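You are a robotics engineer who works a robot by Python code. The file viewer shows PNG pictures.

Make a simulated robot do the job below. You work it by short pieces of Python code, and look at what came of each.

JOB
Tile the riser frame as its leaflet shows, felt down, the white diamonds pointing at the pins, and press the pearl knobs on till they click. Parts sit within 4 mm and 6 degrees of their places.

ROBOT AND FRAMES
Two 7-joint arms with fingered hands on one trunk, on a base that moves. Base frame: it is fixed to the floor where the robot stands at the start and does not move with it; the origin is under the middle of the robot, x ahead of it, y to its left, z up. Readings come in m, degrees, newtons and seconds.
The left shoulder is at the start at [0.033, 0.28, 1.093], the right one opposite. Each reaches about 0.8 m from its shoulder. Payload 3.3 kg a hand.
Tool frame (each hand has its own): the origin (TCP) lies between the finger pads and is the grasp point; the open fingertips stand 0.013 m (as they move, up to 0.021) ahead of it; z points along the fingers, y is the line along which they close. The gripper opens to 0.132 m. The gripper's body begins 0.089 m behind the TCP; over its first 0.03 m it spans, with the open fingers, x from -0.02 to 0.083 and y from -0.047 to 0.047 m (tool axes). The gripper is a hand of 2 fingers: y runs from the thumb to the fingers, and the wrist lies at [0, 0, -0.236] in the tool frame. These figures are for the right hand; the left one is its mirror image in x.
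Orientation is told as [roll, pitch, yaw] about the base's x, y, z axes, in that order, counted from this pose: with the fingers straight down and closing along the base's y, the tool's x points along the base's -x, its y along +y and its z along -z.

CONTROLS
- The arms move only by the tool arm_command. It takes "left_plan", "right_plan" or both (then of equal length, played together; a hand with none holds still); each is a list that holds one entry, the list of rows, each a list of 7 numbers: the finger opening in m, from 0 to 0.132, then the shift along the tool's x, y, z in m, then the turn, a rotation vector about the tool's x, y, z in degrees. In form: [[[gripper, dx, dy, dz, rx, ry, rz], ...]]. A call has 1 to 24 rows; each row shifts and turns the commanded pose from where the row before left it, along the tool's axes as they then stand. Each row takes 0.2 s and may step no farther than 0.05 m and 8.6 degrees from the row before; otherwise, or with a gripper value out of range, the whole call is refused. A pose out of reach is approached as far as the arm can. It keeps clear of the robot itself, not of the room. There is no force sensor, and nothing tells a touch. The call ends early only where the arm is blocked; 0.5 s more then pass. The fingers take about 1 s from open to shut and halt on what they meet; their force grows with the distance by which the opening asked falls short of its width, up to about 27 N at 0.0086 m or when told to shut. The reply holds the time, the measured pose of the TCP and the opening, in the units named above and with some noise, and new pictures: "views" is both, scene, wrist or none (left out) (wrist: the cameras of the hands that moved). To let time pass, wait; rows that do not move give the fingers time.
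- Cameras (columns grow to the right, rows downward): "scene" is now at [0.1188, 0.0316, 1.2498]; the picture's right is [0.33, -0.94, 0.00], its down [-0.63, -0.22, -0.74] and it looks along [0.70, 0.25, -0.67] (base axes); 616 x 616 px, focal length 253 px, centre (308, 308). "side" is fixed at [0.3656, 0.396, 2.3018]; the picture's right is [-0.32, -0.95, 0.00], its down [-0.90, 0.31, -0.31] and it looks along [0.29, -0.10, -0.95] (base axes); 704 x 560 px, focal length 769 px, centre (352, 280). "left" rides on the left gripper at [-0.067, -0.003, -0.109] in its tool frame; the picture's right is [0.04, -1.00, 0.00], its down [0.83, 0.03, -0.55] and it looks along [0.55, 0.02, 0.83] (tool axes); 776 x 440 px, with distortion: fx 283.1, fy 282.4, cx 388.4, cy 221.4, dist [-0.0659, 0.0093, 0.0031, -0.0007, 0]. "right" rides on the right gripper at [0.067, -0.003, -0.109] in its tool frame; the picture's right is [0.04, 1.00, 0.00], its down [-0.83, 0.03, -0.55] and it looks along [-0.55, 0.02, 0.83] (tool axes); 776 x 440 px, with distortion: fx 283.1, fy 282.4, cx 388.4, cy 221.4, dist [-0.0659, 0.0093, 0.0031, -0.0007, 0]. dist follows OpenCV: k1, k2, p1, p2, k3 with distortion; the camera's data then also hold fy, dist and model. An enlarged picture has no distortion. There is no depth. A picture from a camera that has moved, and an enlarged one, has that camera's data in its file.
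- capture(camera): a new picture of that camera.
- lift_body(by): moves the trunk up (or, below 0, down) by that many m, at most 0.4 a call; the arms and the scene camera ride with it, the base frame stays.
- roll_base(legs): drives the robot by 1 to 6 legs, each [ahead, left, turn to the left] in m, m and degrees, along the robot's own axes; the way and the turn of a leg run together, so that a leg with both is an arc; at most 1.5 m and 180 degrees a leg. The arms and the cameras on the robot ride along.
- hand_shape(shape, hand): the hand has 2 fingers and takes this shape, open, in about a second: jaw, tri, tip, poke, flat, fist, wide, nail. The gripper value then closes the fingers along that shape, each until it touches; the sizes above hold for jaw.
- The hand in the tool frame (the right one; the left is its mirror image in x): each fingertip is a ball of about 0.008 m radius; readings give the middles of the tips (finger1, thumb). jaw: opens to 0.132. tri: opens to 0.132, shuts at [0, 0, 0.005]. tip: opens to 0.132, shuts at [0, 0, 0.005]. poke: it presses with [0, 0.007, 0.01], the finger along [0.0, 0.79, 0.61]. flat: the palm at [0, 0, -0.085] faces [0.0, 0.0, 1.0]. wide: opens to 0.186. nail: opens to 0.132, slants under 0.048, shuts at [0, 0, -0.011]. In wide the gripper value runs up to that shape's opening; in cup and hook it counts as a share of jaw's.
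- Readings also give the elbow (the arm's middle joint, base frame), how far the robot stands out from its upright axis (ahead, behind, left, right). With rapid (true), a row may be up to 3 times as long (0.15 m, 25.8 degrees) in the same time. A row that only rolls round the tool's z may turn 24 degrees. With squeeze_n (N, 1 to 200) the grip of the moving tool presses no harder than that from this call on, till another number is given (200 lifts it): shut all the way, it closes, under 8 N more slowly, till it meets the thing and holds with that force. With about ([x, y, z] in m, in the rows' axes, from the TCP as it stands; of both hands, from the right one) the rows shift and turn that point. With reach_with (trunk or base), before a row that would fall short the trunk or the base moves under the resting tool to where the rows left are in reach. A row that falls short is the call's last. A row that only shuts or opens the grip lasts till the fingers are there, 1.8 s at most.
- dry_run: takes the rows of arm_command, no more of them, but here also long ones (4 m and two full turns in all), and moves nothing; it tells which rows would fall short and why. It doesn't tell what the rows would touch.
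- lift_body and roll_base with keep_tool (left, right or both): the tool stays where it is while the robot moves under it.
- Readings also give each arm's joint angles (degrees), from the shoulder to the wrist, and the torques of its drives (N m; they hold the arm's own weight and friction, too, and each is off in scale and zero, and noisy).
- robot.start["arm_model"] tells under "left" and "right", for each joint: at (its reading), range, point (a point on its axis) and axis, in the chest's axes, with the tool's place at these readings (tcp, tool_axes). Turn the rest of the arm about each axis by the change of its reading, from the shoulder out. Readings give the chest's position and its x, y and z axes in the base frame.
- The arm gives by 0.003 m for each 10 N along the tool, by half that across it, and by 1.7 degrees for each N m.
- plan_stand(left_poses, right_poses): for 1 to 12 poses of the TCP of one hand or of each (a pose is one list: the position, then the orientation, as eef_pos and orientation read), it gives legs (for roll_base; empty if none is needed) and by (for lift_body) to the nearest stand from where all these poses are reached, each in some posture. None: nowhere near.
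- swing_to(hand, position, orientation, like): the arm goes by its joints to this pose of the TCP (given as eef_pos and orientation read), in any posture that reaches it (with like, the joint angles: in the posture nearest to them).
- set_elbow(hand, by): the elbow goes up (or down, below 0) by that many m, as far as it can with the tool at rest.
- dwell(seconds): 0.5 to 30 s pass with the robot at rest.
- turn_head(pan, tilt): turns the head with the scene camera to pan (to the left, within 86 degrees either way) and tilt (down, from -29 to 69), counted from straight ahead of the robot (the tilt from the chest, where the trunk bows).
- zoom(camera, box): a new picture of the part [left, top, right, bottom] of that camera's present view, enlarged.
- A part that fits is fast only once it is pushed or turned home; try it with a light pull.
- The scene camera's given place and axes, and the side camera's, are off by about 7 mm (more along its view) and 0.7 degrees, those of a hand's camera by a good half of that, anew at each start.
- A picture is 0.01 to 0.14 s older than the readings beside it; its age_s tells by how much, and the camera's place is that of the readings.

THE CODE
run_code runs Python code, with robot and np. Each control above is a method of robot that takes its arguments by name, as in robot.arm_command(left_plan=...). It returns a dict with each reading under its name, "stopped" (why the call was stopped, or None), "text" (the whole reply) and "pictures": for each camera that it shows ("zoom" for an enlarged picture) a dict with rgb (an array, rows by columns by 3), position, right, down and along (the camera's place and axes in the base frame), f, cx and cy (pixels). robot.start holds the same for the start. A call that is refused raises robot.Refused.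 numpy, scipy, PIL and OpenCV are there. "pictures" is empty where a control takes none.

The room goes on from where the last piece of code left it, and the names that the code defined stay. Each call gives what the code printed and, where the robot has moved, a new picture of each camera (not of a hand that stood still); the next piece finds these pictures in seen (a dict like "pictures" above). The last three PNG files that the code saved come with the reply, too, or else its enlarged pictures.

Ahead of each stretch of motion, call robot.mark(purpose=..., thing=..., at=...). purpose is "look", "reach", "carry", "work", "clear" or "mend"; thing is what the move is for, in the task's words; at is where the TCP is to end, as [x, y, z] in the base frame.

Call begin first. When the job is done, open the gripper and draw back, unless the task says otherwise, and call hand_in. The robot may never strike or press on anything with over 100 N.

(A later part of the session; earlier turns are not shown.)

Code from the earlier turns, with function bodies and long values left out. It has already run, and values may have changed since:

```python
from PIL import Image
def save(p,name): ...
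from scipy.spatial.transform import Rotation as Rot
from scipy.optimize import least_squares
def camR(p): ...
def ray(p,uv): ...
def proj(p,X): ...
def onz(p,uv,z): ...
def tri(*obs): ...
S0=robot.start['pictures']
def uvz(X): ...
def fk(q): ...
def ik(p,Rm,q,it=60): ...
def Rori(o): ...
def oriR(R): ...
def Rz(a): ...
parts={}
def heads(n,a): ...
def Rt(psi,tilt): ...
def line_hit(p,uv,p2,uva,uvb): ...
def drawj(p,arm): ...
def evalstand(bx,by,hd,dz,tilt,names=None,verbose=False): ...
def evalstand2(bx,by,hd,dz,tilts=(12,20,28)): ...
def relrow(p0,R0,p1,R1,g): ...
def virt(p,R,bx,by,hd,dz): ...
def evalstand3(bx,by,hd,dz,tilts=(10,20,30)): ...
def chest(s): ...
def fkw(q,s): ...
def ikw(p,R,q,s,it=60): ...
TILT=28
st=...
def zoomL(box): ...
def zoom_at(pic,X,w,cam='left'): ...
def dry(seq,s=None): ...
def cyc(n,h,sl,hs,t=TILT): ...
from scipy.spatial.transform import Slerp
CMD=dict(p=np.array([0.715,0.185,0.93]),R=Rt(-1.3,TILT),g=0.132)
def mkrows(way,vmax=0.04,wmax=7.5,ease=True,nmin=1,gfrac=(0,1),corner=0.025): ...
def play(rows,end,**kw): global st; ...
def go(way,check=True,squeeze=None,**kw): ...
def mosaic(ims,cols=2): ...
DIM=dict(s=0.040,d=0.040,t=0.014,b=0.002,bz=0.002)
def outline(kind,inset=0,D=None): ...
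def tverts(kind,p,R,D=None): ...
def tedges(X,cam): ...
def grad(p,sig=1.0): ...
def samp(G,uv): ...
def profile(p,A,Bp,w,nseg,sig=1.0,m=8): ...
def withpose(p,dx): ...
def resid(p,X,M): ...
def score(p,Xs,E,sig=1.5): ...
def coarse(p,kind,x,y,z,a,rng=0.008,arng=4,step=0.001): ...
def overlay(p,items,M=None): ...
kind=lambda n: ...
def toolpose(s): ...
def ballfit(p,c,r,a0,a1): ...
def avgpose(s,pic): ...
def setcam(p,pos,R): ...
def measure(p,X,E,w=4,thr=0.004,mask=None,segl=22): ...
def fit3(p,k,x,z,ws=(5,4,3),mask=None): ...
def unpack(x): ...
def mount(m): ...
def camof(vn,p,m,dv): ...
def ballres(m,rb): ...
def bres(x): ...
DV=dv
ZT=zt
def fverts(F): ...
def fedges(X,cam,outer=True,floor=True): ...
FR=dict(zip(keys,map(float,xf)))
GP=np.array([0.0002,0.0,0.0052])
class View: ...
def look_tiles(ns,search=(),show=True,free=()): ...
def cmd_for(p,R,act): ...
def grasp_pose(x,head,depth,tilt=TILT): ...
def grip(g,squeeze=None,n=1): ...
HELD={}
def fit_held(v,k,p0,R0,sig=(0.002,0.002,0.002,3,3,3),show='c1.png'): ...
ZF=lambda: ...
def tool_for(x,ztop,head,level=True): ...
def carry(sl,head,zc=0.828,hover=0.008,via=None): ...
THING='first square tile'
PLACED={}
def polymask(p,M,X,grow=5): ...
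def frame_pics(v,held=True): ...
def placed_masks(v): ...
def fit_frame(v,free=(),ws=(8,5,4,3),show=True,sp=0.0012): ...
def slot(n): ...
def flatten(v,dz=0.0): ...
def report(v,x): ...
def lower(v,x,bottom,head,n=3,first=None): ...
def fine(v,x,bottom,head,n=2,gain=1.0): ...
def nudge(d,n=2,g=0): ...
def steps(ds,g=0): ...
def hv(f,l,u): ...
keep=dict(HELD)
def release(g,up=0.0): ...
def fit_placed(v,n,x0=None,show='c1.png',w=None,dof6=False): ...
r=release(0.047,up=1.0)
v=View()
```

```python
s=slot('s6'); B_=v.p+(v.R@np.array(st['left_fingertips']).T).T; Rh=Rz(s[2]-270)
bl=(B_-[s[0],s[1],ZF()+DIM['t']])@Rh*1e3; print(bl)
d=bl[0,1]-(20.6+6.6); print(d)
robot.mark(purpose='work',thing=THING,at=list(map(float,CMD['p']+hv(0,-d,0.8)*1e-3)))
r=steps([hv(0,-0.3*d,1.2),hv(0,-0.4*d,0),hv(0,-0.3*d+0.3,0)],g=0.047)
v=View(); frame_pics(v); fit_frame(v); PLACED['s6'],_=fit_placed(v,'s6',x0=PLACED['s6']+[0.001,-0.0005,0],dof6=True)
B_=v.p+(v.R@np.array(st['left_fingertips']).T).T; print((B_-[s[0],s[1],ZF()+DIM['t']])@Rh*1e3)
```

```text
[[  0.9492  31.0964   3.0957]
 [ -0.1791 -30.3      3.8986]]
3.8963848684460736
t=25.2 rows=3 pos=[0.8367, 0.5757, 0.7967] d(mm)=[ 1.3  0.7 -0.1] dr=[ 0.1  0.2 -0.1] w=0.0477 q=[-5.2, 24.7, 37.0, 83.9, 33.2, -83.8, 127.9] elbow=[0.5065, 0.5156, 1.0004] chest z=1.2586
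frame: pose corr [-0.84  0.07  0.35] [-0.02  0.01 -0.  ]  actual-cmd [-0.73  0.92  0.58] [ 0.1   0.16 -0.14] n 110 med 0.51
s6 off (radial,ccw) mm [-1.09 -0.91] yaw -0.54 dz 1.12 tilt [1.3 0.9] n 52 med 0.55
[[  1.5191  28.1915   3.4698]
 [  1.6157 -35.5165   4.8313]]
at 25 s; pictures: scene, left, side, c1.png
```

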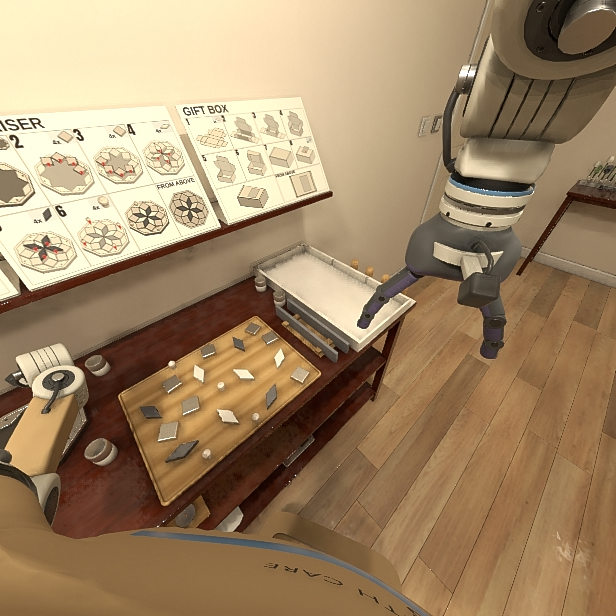

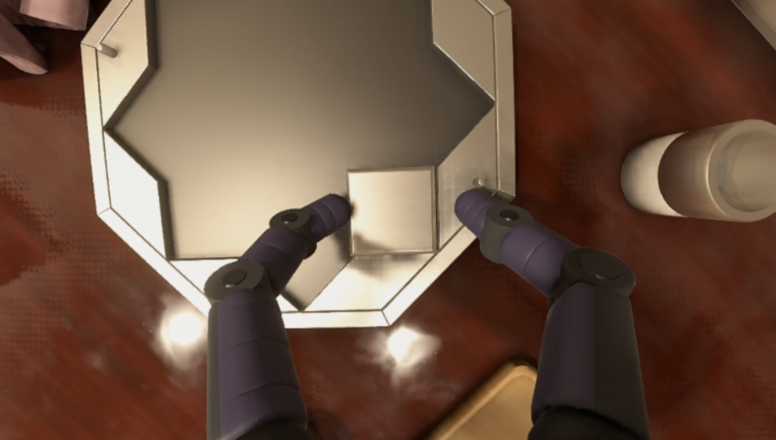

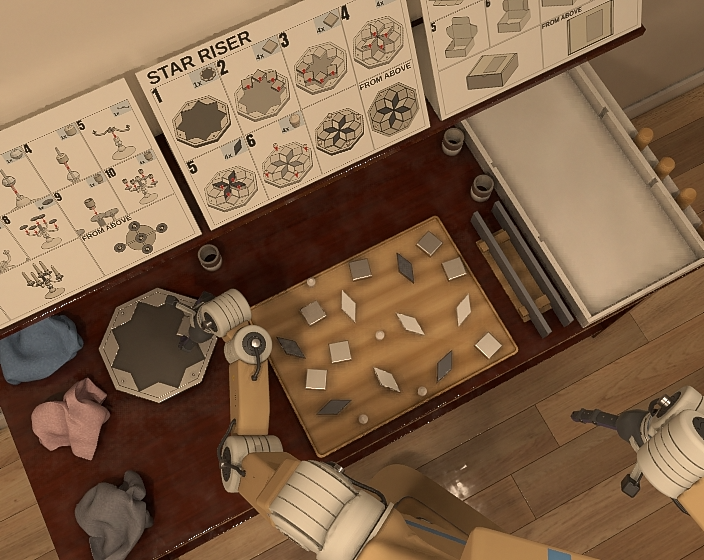

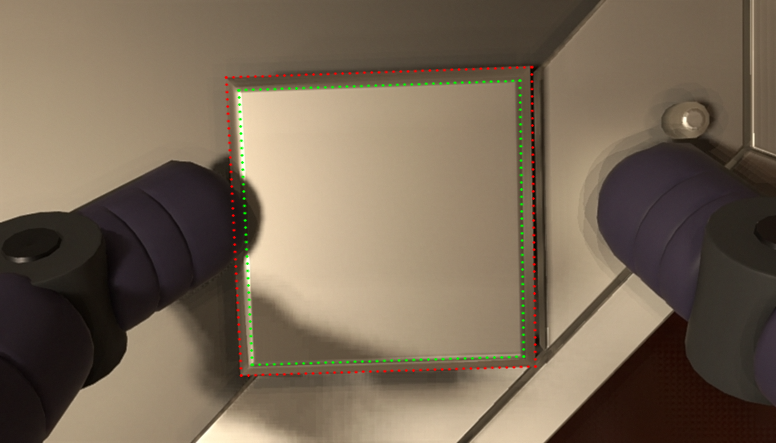

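```python
r=steps([hv(-0.2,-1.0,0),hv(-0.1,-0.7,0)],g=0.047)
v=View(); frame_pics(v); fit_frame(v); PLACED['s6'],_=fit_placed(v,'s6',x0=PLACED['s6']+[0.001,-0.0007,0],dof6=True)
B_=v.p+(v.R@np.array(st['left_fingertips']).T).T; print((B_-[s[0],s[1],ZF()+DIM['t']])@Rh*1e3)
save(zoomL([390,140,520,270]),'c0.png')
```

```text
t=25.8 rows=2 pos=[0.8367, 0.5745, 0.7979] d(mm)=[0.1 0.7 1.1] dr=[ 0.1  0.2 -0.1] w=0.0486 q=[-4.7, 25.0, 36.7, 83.2, 33.1, -83.7, 128.0] elbow=[0.5078, 0.5151, 1.0004] chest z=1.2586
frame: pose corr [-0.1   0.23 -0.79] [-0.02  0.01  0.02]  actual-cmd [-0.18  1.17  0.39] [ 0.08  0.17 -0.13] n 108 med 0.47
s6 off (radial,ccw) mm [-0.12 -0.2 ] yaw -0.22 dz 1.62 tilt [2.5 0.3] n 51 med 0.51
[[  1.7335  26.1897   3.2767]
 [  1.8424 -37.5182   4.6412]]
at 26 s; pictures: scene, side, c1.png, c0.png
```

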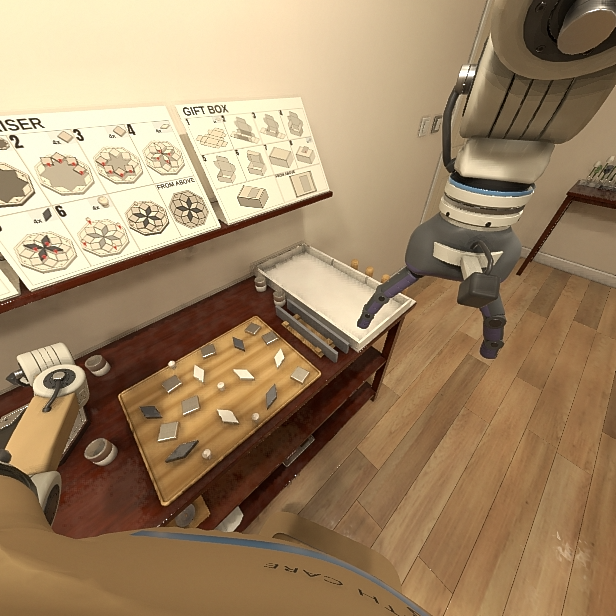

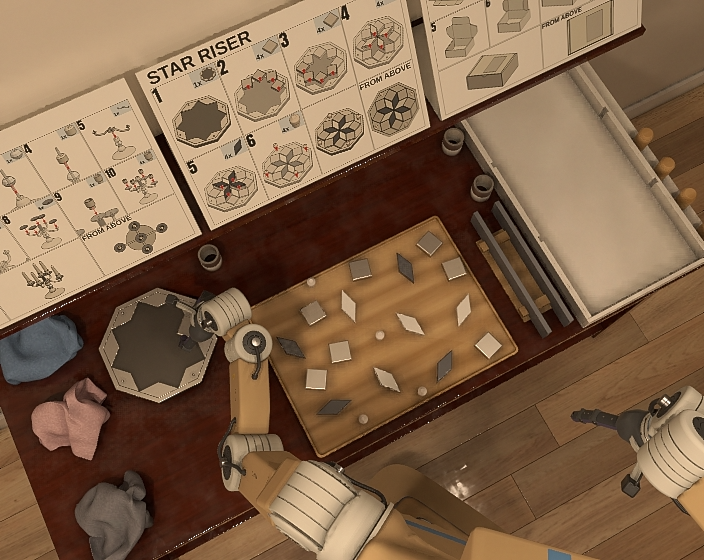

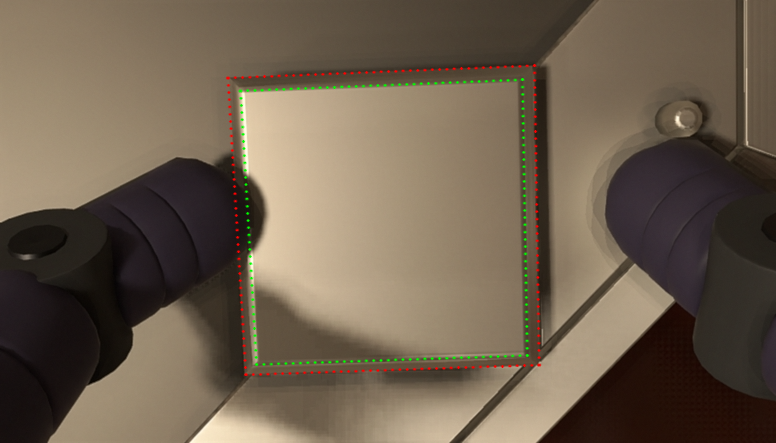

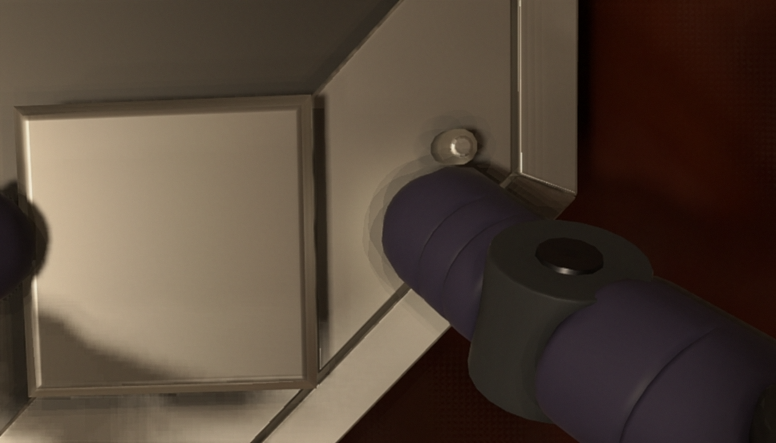

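```python
def path_rows(way,tail=(),head=(),**kw):
    """flowing path with slow straight rows before (head) and after (tail); head/tail: z shifts in m"""
    keep=dict(CMD); rows=[]
    for dz in head:
        rows.append([CMD['g'],*map(float,CMD['R'].T@[0,0,dz]),0,0,0]); CMD['p']=CMD['p']+[0,0,dz]
    r,end=mkrows(way,**kw); rows+=r; CMD.update(keep); p,R,g=end
    for dz in tail:
        rows.append([g,*map(float,R.T@[0,0,dz]),0,0,0]); p=p+[0,0,dz]
    return rows,(p,R,g)
def run(rows,end,**kw):
    t=robot.dry_run(left_plan=[rows[:24]])['text'].split('\n')[0]
    if 'every row' not in t: raise RuntimeError(t)
    return play(rows,end,**kw)
def transit(pt,Rr,g1,zc,head,tail,via=None,g0=None):
    p0=CMD['p']+[0,0,sum(head)]; R0=CMD['R']; pe=pt-[0,0,sum(tail)]; d=pe-p0; L=np.linalg.norm(d[:2]); sl_=Slerp([0,1],Rot.from_matrix([R0,Rr])); g0=CMD['g']
    way=[]
    for f in (min(0.3,0.045/L),0.5,1-min(0.3,0.045/L)):
        q=(p0+f*d); q[2]=zc-(0.004 if f!=0.5 else 0)
        if via is not None: q[:2]+=np.array(via)*np.sin(np.pi*f)
        way.append((q,sl_(f).as_matrix(),g0 if f<0.4 else g1))
    way.append((pe,Rr,g1))
    rows,end=path_rows(way,tail=tail,head=head,vmax=0.043,wmax=7.5)
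    # the opening changes in one step on the way, clear of things
    if g0!=g1:
        k=len(head)+2
        for i,r in enumerate(rows): r[0]=g0 if i<k else g1
    return rows,end
EOFF=np.array([-0.0008,0.0005,0.0])
def fetch(n,head,g,depth=0.0003,above=0.015,zc=0.832,via=None,do=True):
    p,R=grasp_pose(parts[n],head,depth)
    rows,end=transit(p+[0,0,above]-EOFF,R,g,zc,(0.005,0.012),(-0.007,-0.004),via)
    if not do: return robot.dry_run(left_plan=[rows[:24]])['text'].split('\n')[0],len(rows)
    robot.mark(purpose='reach',thing=THING,at=list(map(float,p)))
    return run(rows,end)
def side_check(ns,z=None,show='c2.png'):
    ims=[];out={}
    for n in ns:
        x0=parts[n] if n[0].isupper() else slot(n); zz=ZT if n[0].isupper() else ZF()+DIM['t']
        p=withpose(zoom_at(withpose(S0['side'],DV['side']),[x0[0],x0[1],zz],118,'side'),DV['side'])
        x=coarse(p,kind(n),x0[0],x0[1],zz,x0[2],rng=0.003,arng=2); x,M=fit3(p,kind(n),x,zz); X=tverts(kind(n),np.array([x[0],x[1],zz]),Rz(x[2]))
        print('side:',n,x.round(4),((x-x0)*[1e3,1e3,1]).round(2),'n',len(M),'med',np.median(abs(resid(p,X,M))).round(2)); out[n]=x; ims.append(overlay(p,[(X,tedges(X,p['position']))]))
    if show: Image.fromarray(mosaic(ims)).save(show)
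    return out
parts['S8'][2]=25+2; o=side_check(['S3','S8'],show=None); parts['S8']=list(o['S8']+[0,0,0]); del parts['S4']
```

```text
side: S3 [ 0.8443  0.2104 -5.2026] [0.02 0.01 0.23] n 45 med 0.31
side: S8 [ 0.6074  0.0157 26.3649] [-2.96 -2.91 -0.64] n 43 med 0.74
at 26 s; pictures: 212_zoom.png, 213_zoom.png
```

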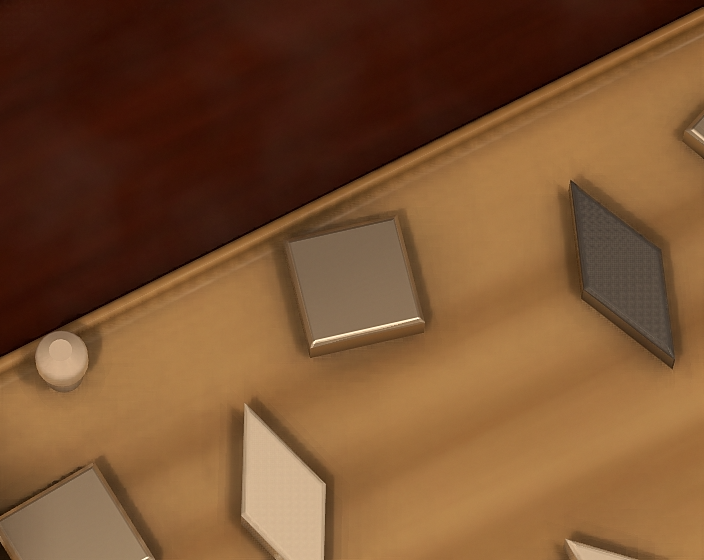

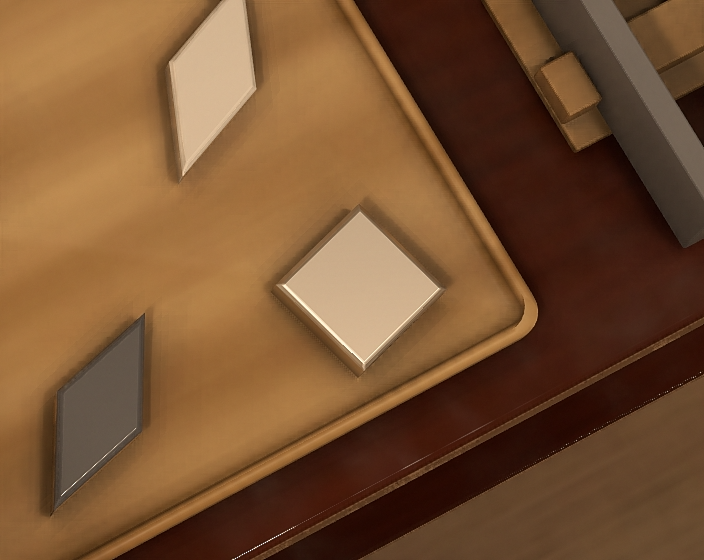

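```python
THING='second square tile'
r=fetch('S3',parts['S3'][2],0.052)
v=look_tiles(['S3','D1','W1','S1'],free=['S3'])
rc=robot.capture(camera='right')['pictures']['right']
pz=zoom_at(rc,v.p,130,'right'); save(pz,'c1.png')
sc=robot.capture(camera='scene')['pictures']['scene']
pz=zoom_at(sc,v.p,70,'scene'); save(pz,'c2.png')
```

```text
t=29.0 rows=14 pos=[0.8422, 0.2105, 0.7979] d(mm)=[-0.7  0.4 -0.3] dr=[0.  0.4 0.1] w=0.0516 q=[16.2, 16.3, 4.0, 80.6, 14.9, -75.9, 116.8] elbow=[0.5283, 0.3998, 0.999] chest z=1.2569
pose corr [ 0.76 -0.06 -0.07] [-0.01  0.02 -0.04]  actual-cmd [ 0.16  0.17 -0.6 ] [0.03 0.42 0.03]
  S3 [ 0.8442  0.2103 -5.0241] vs map [-0.08 -0.09  0.41] n 56 med 0.35
  D1 [0.8185 0.1195 9.4536] vs map [0.05 0.13 0.11] n 24 med 0.48
  W1 [0.776  0.2588 2.8424] vs map [-0.15 -0.44 -0.02] n 46 med 0.51
  S1 [ 0.8534  0.0527 29.7061] vs map [-0.03  0.16  0.02] n 71 med 0.39
at 29 s; pictures: scene, left, side, c0.png, c1.png, c2.png
```

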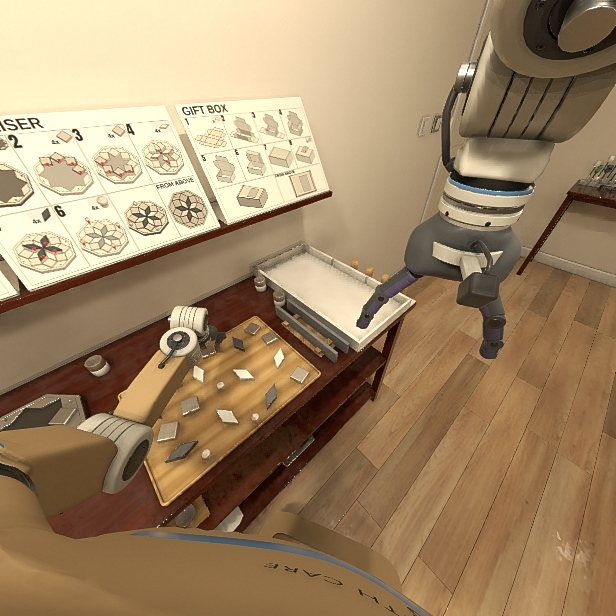

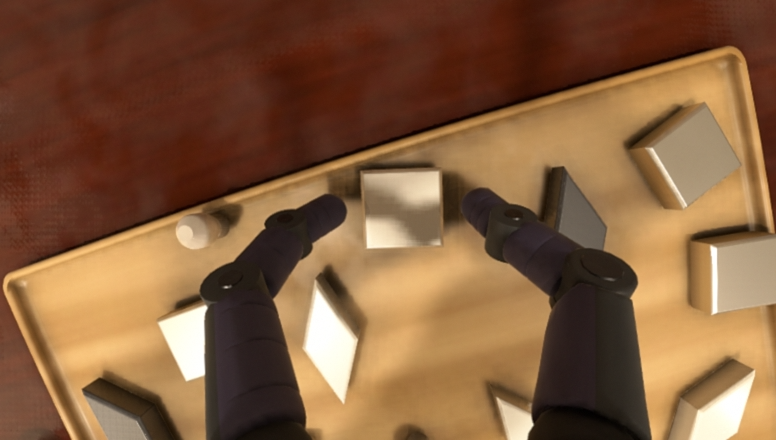

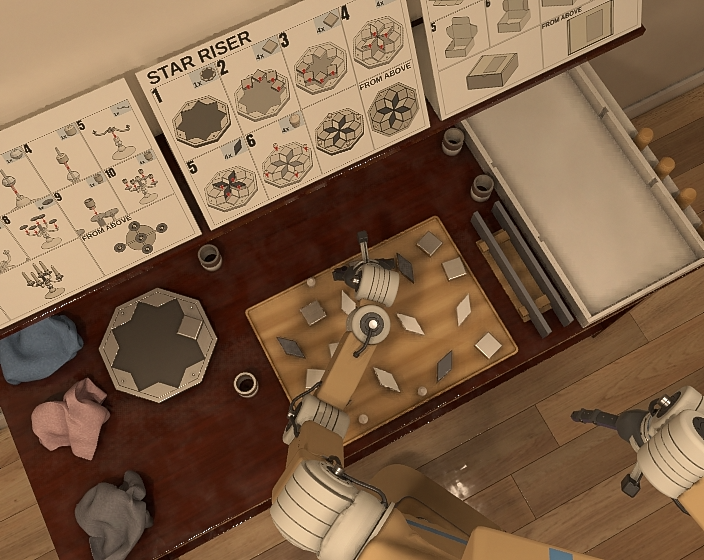

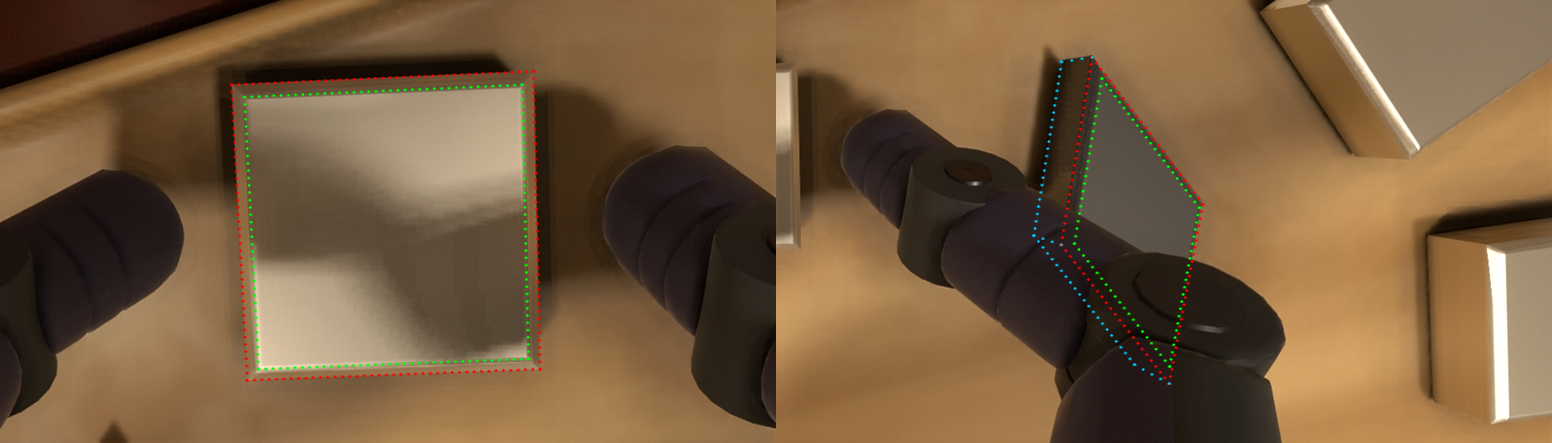

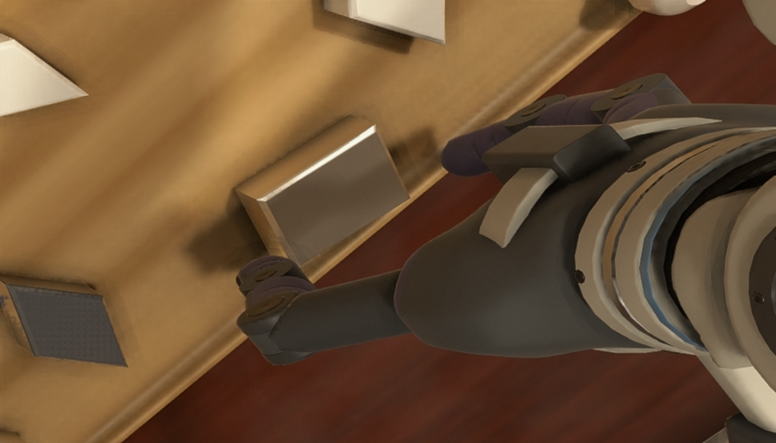

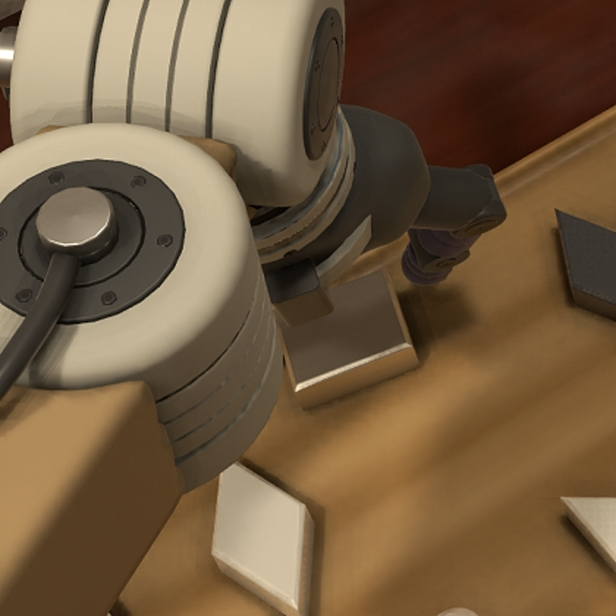

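```python
def descend_grip(v,n,head,depth,squeeze=6,fwd=0.0,others=(),show='c1.png'):
    x=v.tiles[n]; xx=np.array(x,float); xx[:2]+=Rz(head)[:2,:2]@[fwd,0]
    p,R=grasp_pose(xx,head,depth); pc,Rc_=cmd_for(p,R,(v.p,v.R)); d=pc-CMD['p']
    if np.degrees(Rot.from_matrix(Rc_@CMD['R'].T).magnitude())<0.6: Rc_=CMD['R']; pc=CMD['p']+(p+R@GP)-(v.p+v.R@GP); d=pc-CMD['p']
    g=CMD['g']; P=[CMD['p']+[d[0],d[1],0.45*d[2]],CMD['p']+[d[0],d[1],0.82*d[2]],pc]; rows=[]; p0,R0=CMD['p'],CMD['R']
    for q in P: rows.append(relrow(p0,R0,q,Rc_,g)); p0,R0=q,Rc_
    rows.append([g,0,0,0,0,0,0]); rows.append([0,0,0,0,0,0,0])
    r=play(rows,(pc,Rc_,0),squeeze_n=squeeze); print(r['left_fingertips'])
    v2=look_tiles(list(others),show=False) if len(others) else View()
    fit_held(v2,kind(n),v2.R.T@(np.array([x[0],x[1],ZT])-v2.p),v2.R.T@Rz(x[2]),sig=(0.002,0.002,0.0004,0.5,0.5,3),show=show)
    pw=v2.p+v2.R@HELD['p']; flatten(v2,ZT-pw[2]); HELD['tips']=np.array(st['left_fingertips'])
    B_=v2.p+(v2.R@HELD['tips'].T).T; HELD['d']=ZT-B_[:,2]; print('ball depth under top mm',(HELD['d']*1e3).round(2))
    parts.pop(n); return v2
v=descend_grip(v,'S3',v.tiles['S3'][2],0.0005,others=['W1','S1','S5'])
pz=zoom_at(rc,v.p,130,'right'); save(pz,'c2.png')
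```

```text
t=31.0 rows=5 pos=[0.8427, 0.2114, 0.7841] d(mm)=[0.8 1.  0.5] dr=[0.  0.4 0.1] w=0.0372 q=[16.1, 15.6, 4.4, 77.8, 14.7, -72.9, 116.8] elbow=[0.5262, 0.396, 0.9961] chest z=1.2569
[[-0.0008, 0.0271, 0.0049], [-0.0007, -0.026, 0.0051]]
pose corr [ 0.91  0.19 -0.35] [ 0.09  0.05 -0.02]  actual-cmd [1.24 1.   0.15] [0.14 0.44 0.04]
  W1 [0.776  0.2591 2.9449] vs map [-0.16 -0.13  0.08] n 26 med 0.86
  S1 [ 0.8534  0.0524 29.6779] vs map [ 0.04 -0.1  -0.01] n 73 med 0.44
  S5 [ 0.7853  0.3329 13.04  ] vs map [-0.02  0.19  0.03] n 63 med 0.54
held: moved [0.16 1.36 0.67] [ 0.   -0.05 -0.21] | world [0.8444 0.2117 0.7795] rpy [ 0.01 -0.05 -5.24] | balls in tile frame [[1.8, 26.7, 0.3], [1.6, -26.4, 0.0]] n 46 med 0.5
ball depth under top mm [-1.02 -0.71]
at 31 s; pictures: scene, left, side, c1.png, c2.png
```

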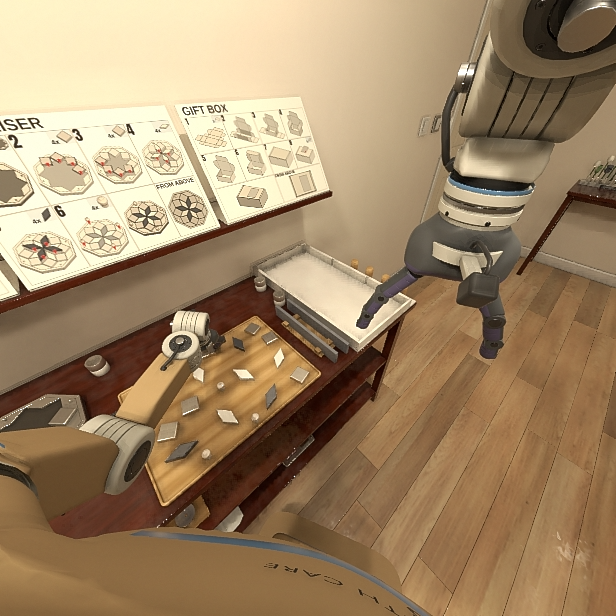

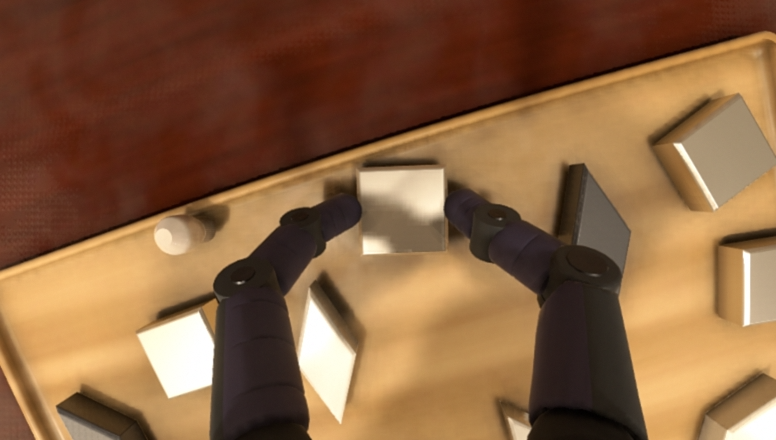

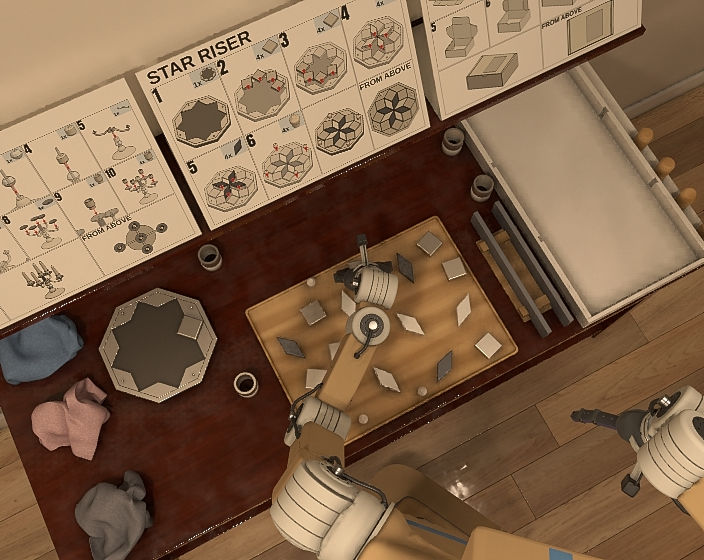

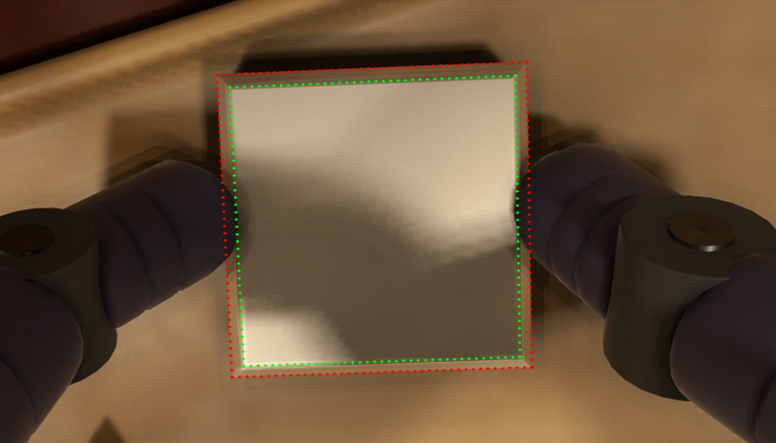

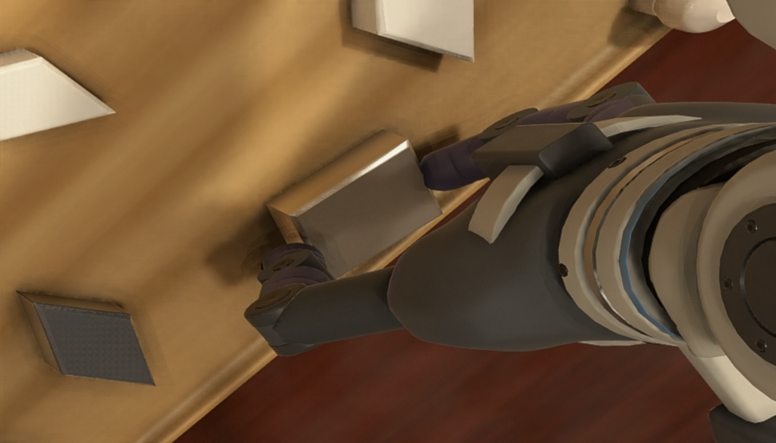

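```python
keep=dict(HELD)
robot.mark(purpose='carry',thing=THING,at=[*map(float,slot('s7')[:2]),0.798])
r=steps([[0,0,4],[0,0,8]]); print(r['left_fingertips'])
v=View(); fit_held(v,'S',HELD['p'],HELD['R'],sig=(0.002,0.002,0.002,3,3,3)); HELD.update(keep)
```

```text
t=31.8 rows=2 pos=[0.8408, 0.21, 0.7964] d(mm)=[-1.1 -0.4  0.8] dr=[-0.2  0.2 -0.1] w=0.0372 q=[16.0, 16.2, 3.9, 80.7, 15.5, -75.8, 116.4] elbow=[0.5268, 0.4007, 0.9952] chest z=1.2569
[[-0.0008, 0.0271, 0.0049], [-0.0007, -0.026, 0.0051]]
held: moved [-0.07  0.16  0.51] [-0.42 -0.91 -0.05] | world [0.8422 0.211  0.7922] rpy [-0.54 -1.15 -5.34] | balls in tile frame [[1.9, 26.5, 0.6], [1.7, -26.6, 0.0]] n 46 med 0.53
at 32 s; pictures: scene, left, side, c1.png
```

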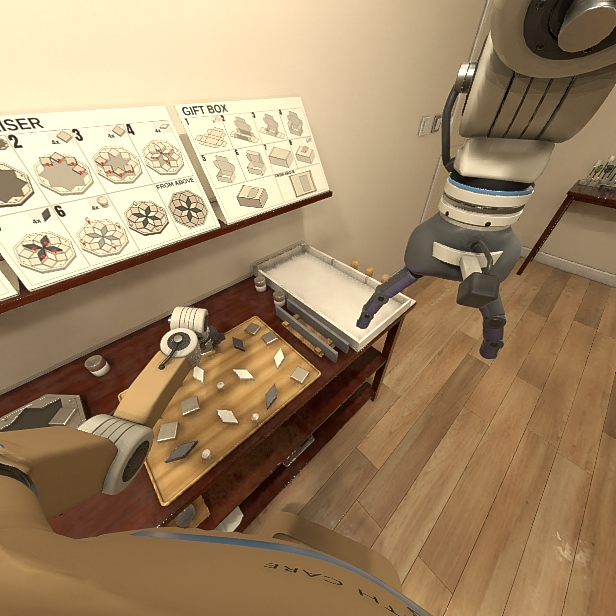

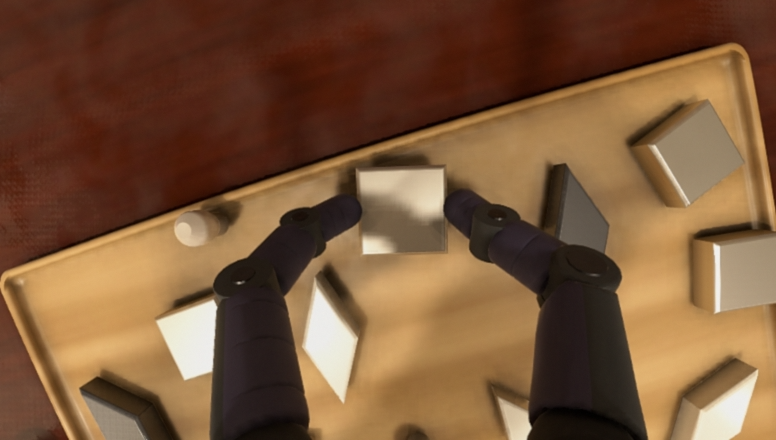

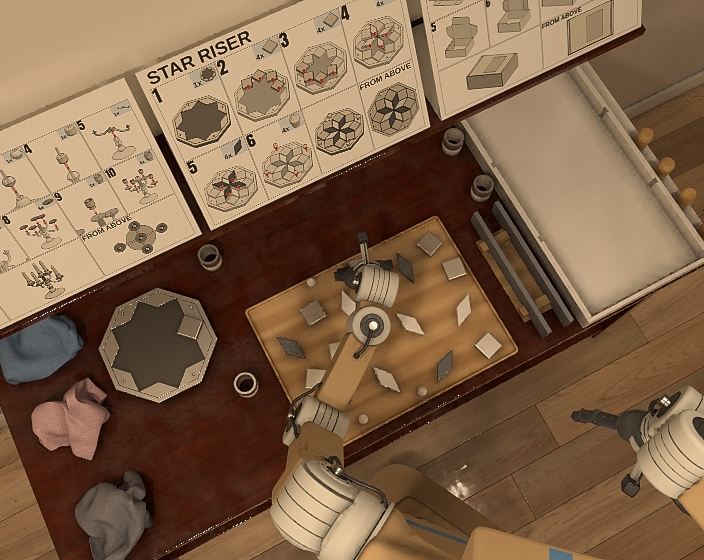

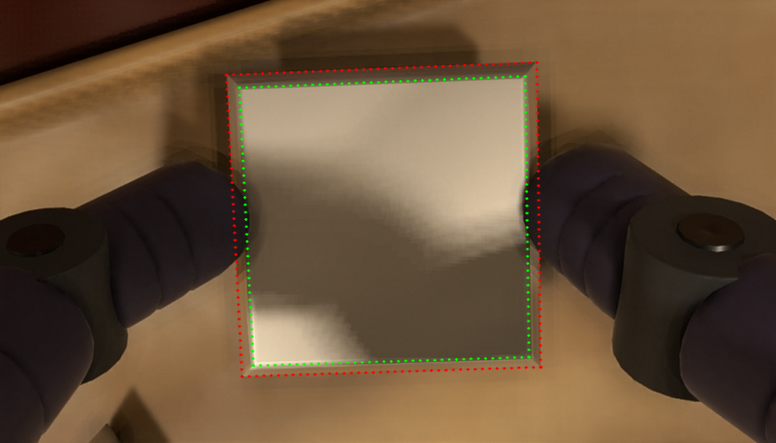

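```python
def carry(sl,head,zc=0.832,bottom=0.0145,head_rows=(0.004,0.012),via=None,do=True,x=None):
    pt,Rr=tool_for(slot(sl) if x is None else x,ZF()+bottom+DIM['t'],head)
    rows,end=transit(pt-EOFF,Rr,0,zc,head_rows,(-0.007,-0.004),via)
    if not do: return robot.dry_run(left_plan=[rows[:24]])['text'].split('\n')[0],len(rows)
    robot.mark(purpose='carry',thing=THING,at=list(map(float,pt-[0,0,0.01])))
    return run(rows,end)
def look_frame(held=True,refit=True,x=None,show='c1.png'):
    v=View(); frame_pics(v,held); placed_masks(v); fit_frame(v)
    if held and refit:
        keep=dict(HELD); z0=(v.p+v.R@HELD['p'])[2]
        fit_held(v,HELD['k'],HELD['p'],HELD['R'],sig=(0.002,0.002,0.002,1,1,3),show=show); flatten(v,z0-(v.p+v.R@HELD['p'])[2])
    if x is not None: report(v,x)
    FLOG.append((v.cmd,v.p.copy(),v.R.copy(),np.array(st['left_joint angles']),st['t']))
    return v
FLOG=[]
r=carry('s7',9,head_rows=(0.010,))
v=look_frame(x=slot('s7')); PLACED['s6'],im=fit_placed(v,'s6',PLACED['s6'],show='c2.png')
```

```text
t=35.1 rows=14 pos=[0.8781, 0.6072, 0.8108] d(mm)=[-0.2  0.2  2. ] dr=[ 0.  -0.  -0.1] w=0.0162 q=[11.5, 19.4, 82.6, 80.2, -7.8, -74.9, 75.3] elbow=[0.5305, 0.4618, 0.9983] chest z=1.2594
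frame: pose corr [-0.4   0.84 -0.64] [-0.02 -0.01  0.05]  actual-cmd [-1.12  0.77  1.21] [-0.04 -0.07 -0.02] n 126 med 0.55
held: moved [0.19 1.98 0.18] [0.26 0.18 0.75] | world [0.8786 0.6103 0.8053] rpy [ 0.23  0.08 10.1 ] | balls in tile frame [[0.4, 13.7, 0.1], [0.5, -19.5, -0.0]] n 29 med 0.61
tile-slot mm [-0.13  2.25] in hand axes (fwd,left) [0.23 2.24] yaw 0.73 bottom over floor 15.71
s6 off (radial,ccw) mm [ 0.02 -0.26] yaw -0.37 dz 0.29 tilt [-0.1  0. ] n 51 med 0.4
at 36 s; pictures: scene, left, side, c1.png, c2.png
```

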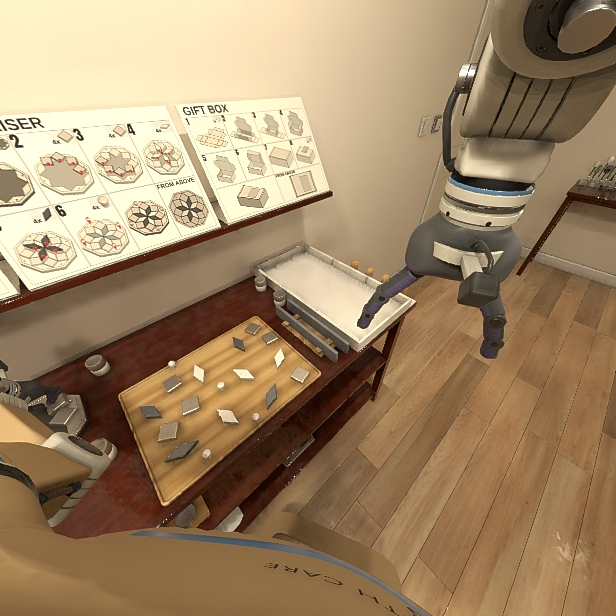

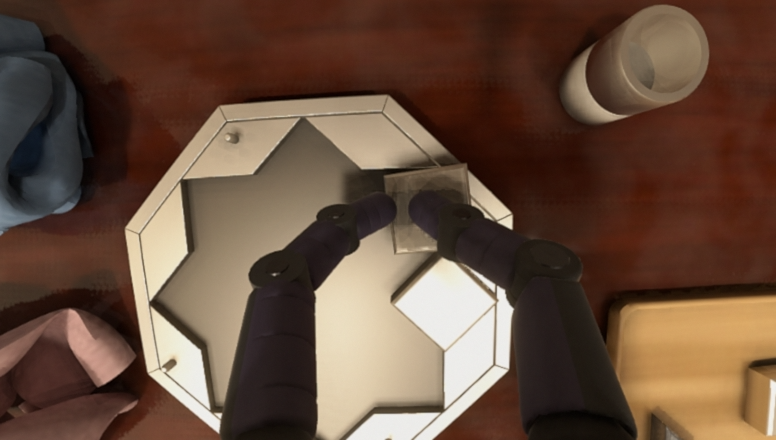

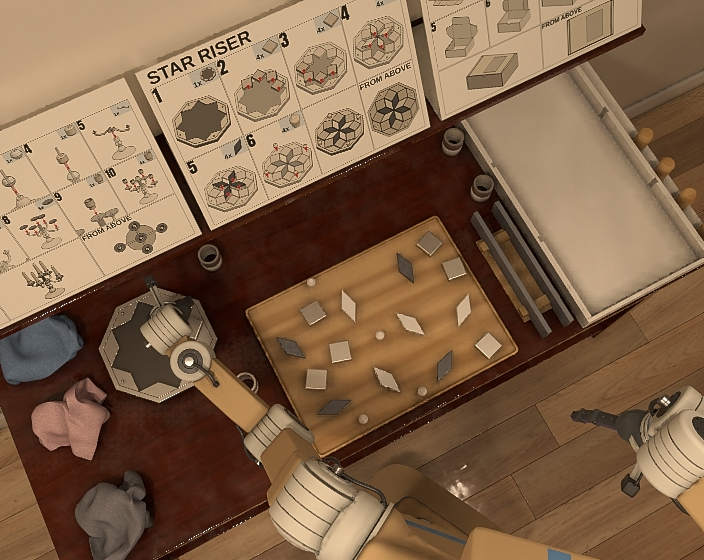

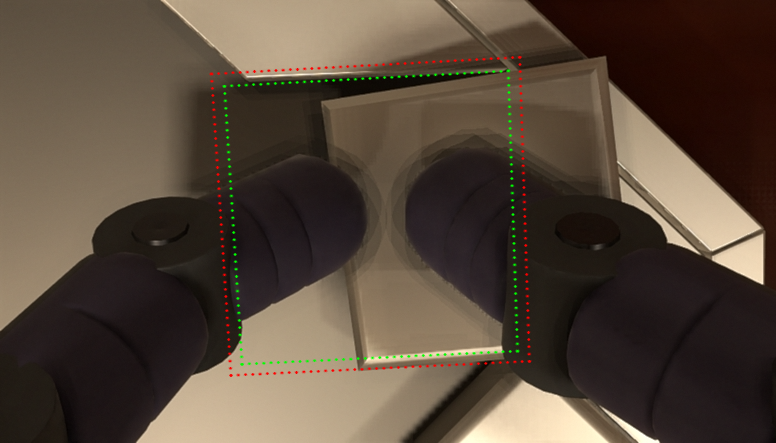

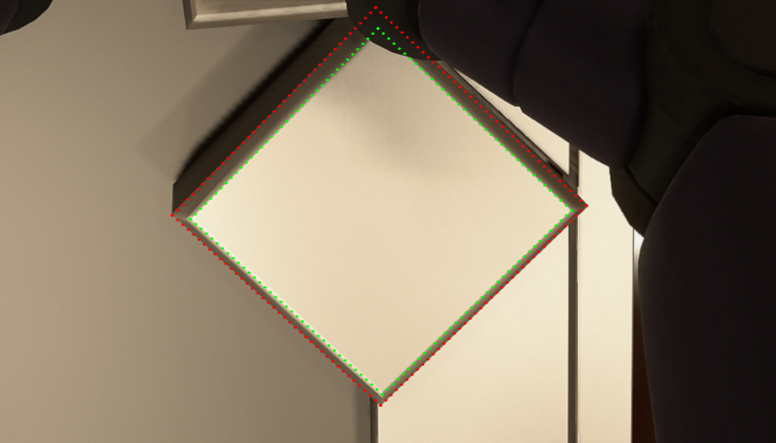

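```python
p=v.cam(v.z['held'])
def fit_free(ps,k,x0,pts=None,masks=None,sig=(0.004,0.004,0.002,6,6,6),ws=(5,4,3)):
    model=lambda x:tverts(k,x[:3],Rot.from_euler('xyz',x[3:],degrees=True).as_matrix()); x=np.array(x0,float)
    if pts:
        x=least_squares(lambda x:np.concatenate([(x-x0)/sig]+[(proj(p,model(x)[i])[0]-u)/1.5 for p,i,u in pts]),x,x_scale=[1e-3]*3+[1]*3).x
    for w in ws:
        X=model(x); MM=[measure(p,X,tedges(X,p['position']),w,mask=None if masks is None else masks[i]) for i,p in enumerate(ps)]
        x=least_squares(lambda x:np.concatenate([(x-x0)/sig]+[0.6*resid(p,model(x),M) for p,M in zip(ps,MM) if len(M)]),x,x_scale=[1e-3]*3+[1]*3,loss='soft_l1').x
    X=model(x); print(x.round(4),'bottom corners over floor mm',((X[8:,2]-ZF())*1e3).round(1))
    return x,[overlay(p,[(X,tedges(X,p['position']))]) for p in ps]
x0=np.array([0.881,0.594,0.7935,-8,0,16])
x,ims=fit_free([p],'S',x0,pts=[(p,5,(321,101)),(p,4,(607,57)),(p,6,(358,370))] if False else [(p,4,(321,101)),(p,7,(607,57)),(p,5,(358,370))],masks=[v.mask(v.z['held'])])
Image.fromarray(ims[0]).save('c0.png'); print(slot('s7'),slot('k3'))
save(zoom_at(sc,x[:3],60,'scene'),'c1.png')
save(zoom_at(S0['side'],x[:3],118,'side'),'c2.png')
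```

```text
[ 0.8798  0.5951  0.7948 -7.7407  2.3816 14.8678] bottom corners over floor mm [1.9 3.6 9.2 7.5]
[  0.8787   0.6081 369.3746] [  0.8727   0.5656 301.8746]
at 36 s; pictures: c0.png, c1.png, c2.png
```

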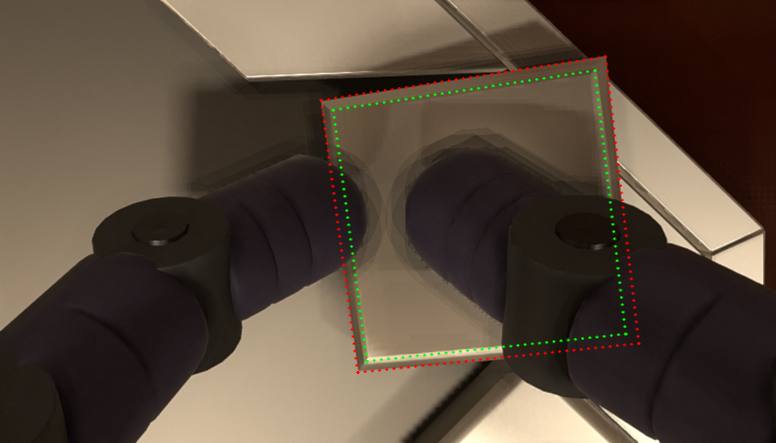

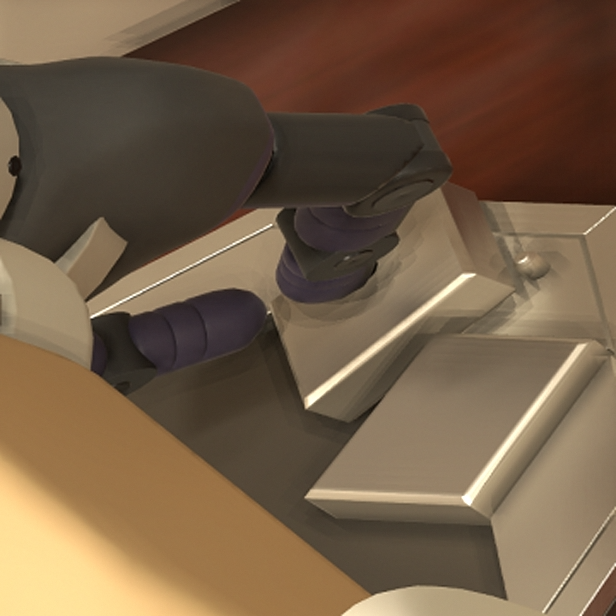

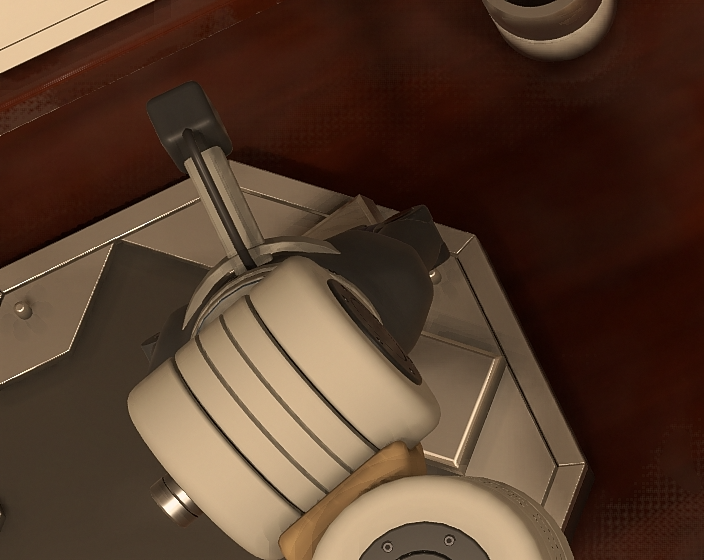

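```python
Rx=lambda a:Rot.from_euler('x',a,degrees=True).as_matrix()
Rg=Rz(15)@Rx(-7.5)@Rt(0,TILT); c=np.array([0.8798,0.5951,0.7913]); pg=c-Rg@GP
robot.mark(purpose='mend',thing=THING,at=list(map(float,pg)))
pre=pg+[0,0,0.016]-EOFF
rows=[relrow(CMD['p'],CMD['R'],CMD['p']+[0,0,0.006],CMD['R'],0.02)]
p1=CMD['p']+[0,0,0.006]; Rm=Slerp([0,1],Rot.from_matrix([CMD['R'],Rg]))(0.55).as_matrix(); pm=(p1+pre)/2+[0,0,0.002]
rows+=[relrow(p1,CMD['R'],pm,Rm,0.0495),relrow(pm,Rm,pre+[0,0,0.003],Rg,0.0495),relrow(pre+[0,0,0.003],Rg,pre,Rg,0.0495)]
r=run(rows,(pre,Rg,0.0495)); print(r['left_fingertips'])
v=View(); frame_pics(v,False); placed_masks(v)
for k in v.fk: polymask(v.cam(v.z[k]),v.fm[k],tverts('S',x[:3],Rot.from_euler('xyz',x[3:],degrees=True).as_matrix()))
fit_frame(v)
p=v.zoom('t',x[:3],200); x,ims=fit_free([p],'S',x+[0,0,-0.001,-2,-1,0],masks=[v.mask(v.z['t'])],ws=(8,5,4,3)); Image.fromarray(ims[0]).save('c0.png')
```

```text
t=36.7 rows=4 pos=[0.878, 0.5939, 0.8128] d(mm)=[-0.3 -0.7  0.9] dr=[-0.1  0.1 -0. ] w=0.0487 q=[16.6, 18.1, 88.1, 81.5, -7.5, -76.3, 76.2] elbow=[0.5409, 0.4431, 1.001] chest z=1.2576
[[-0.0005, 0.0323, 0.0054], [-0.0007, -0.0337, 0.0057]]
frame: pose corr [-0.43  0.31 -0.3 ] [-0.02  0.08  0.03]  actual-cmd [-0.58  0.25  0.73] [-0.17  0.14  0.02] n 141 med 0.31
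[  0.8797   0.5951   0.7949 -10.1554   3.144   14.6361] bottom corners over floor mm [ 1.   3.2 10.5  8.2]
at 37 s; pictures: scene, left, side, c0.png
```

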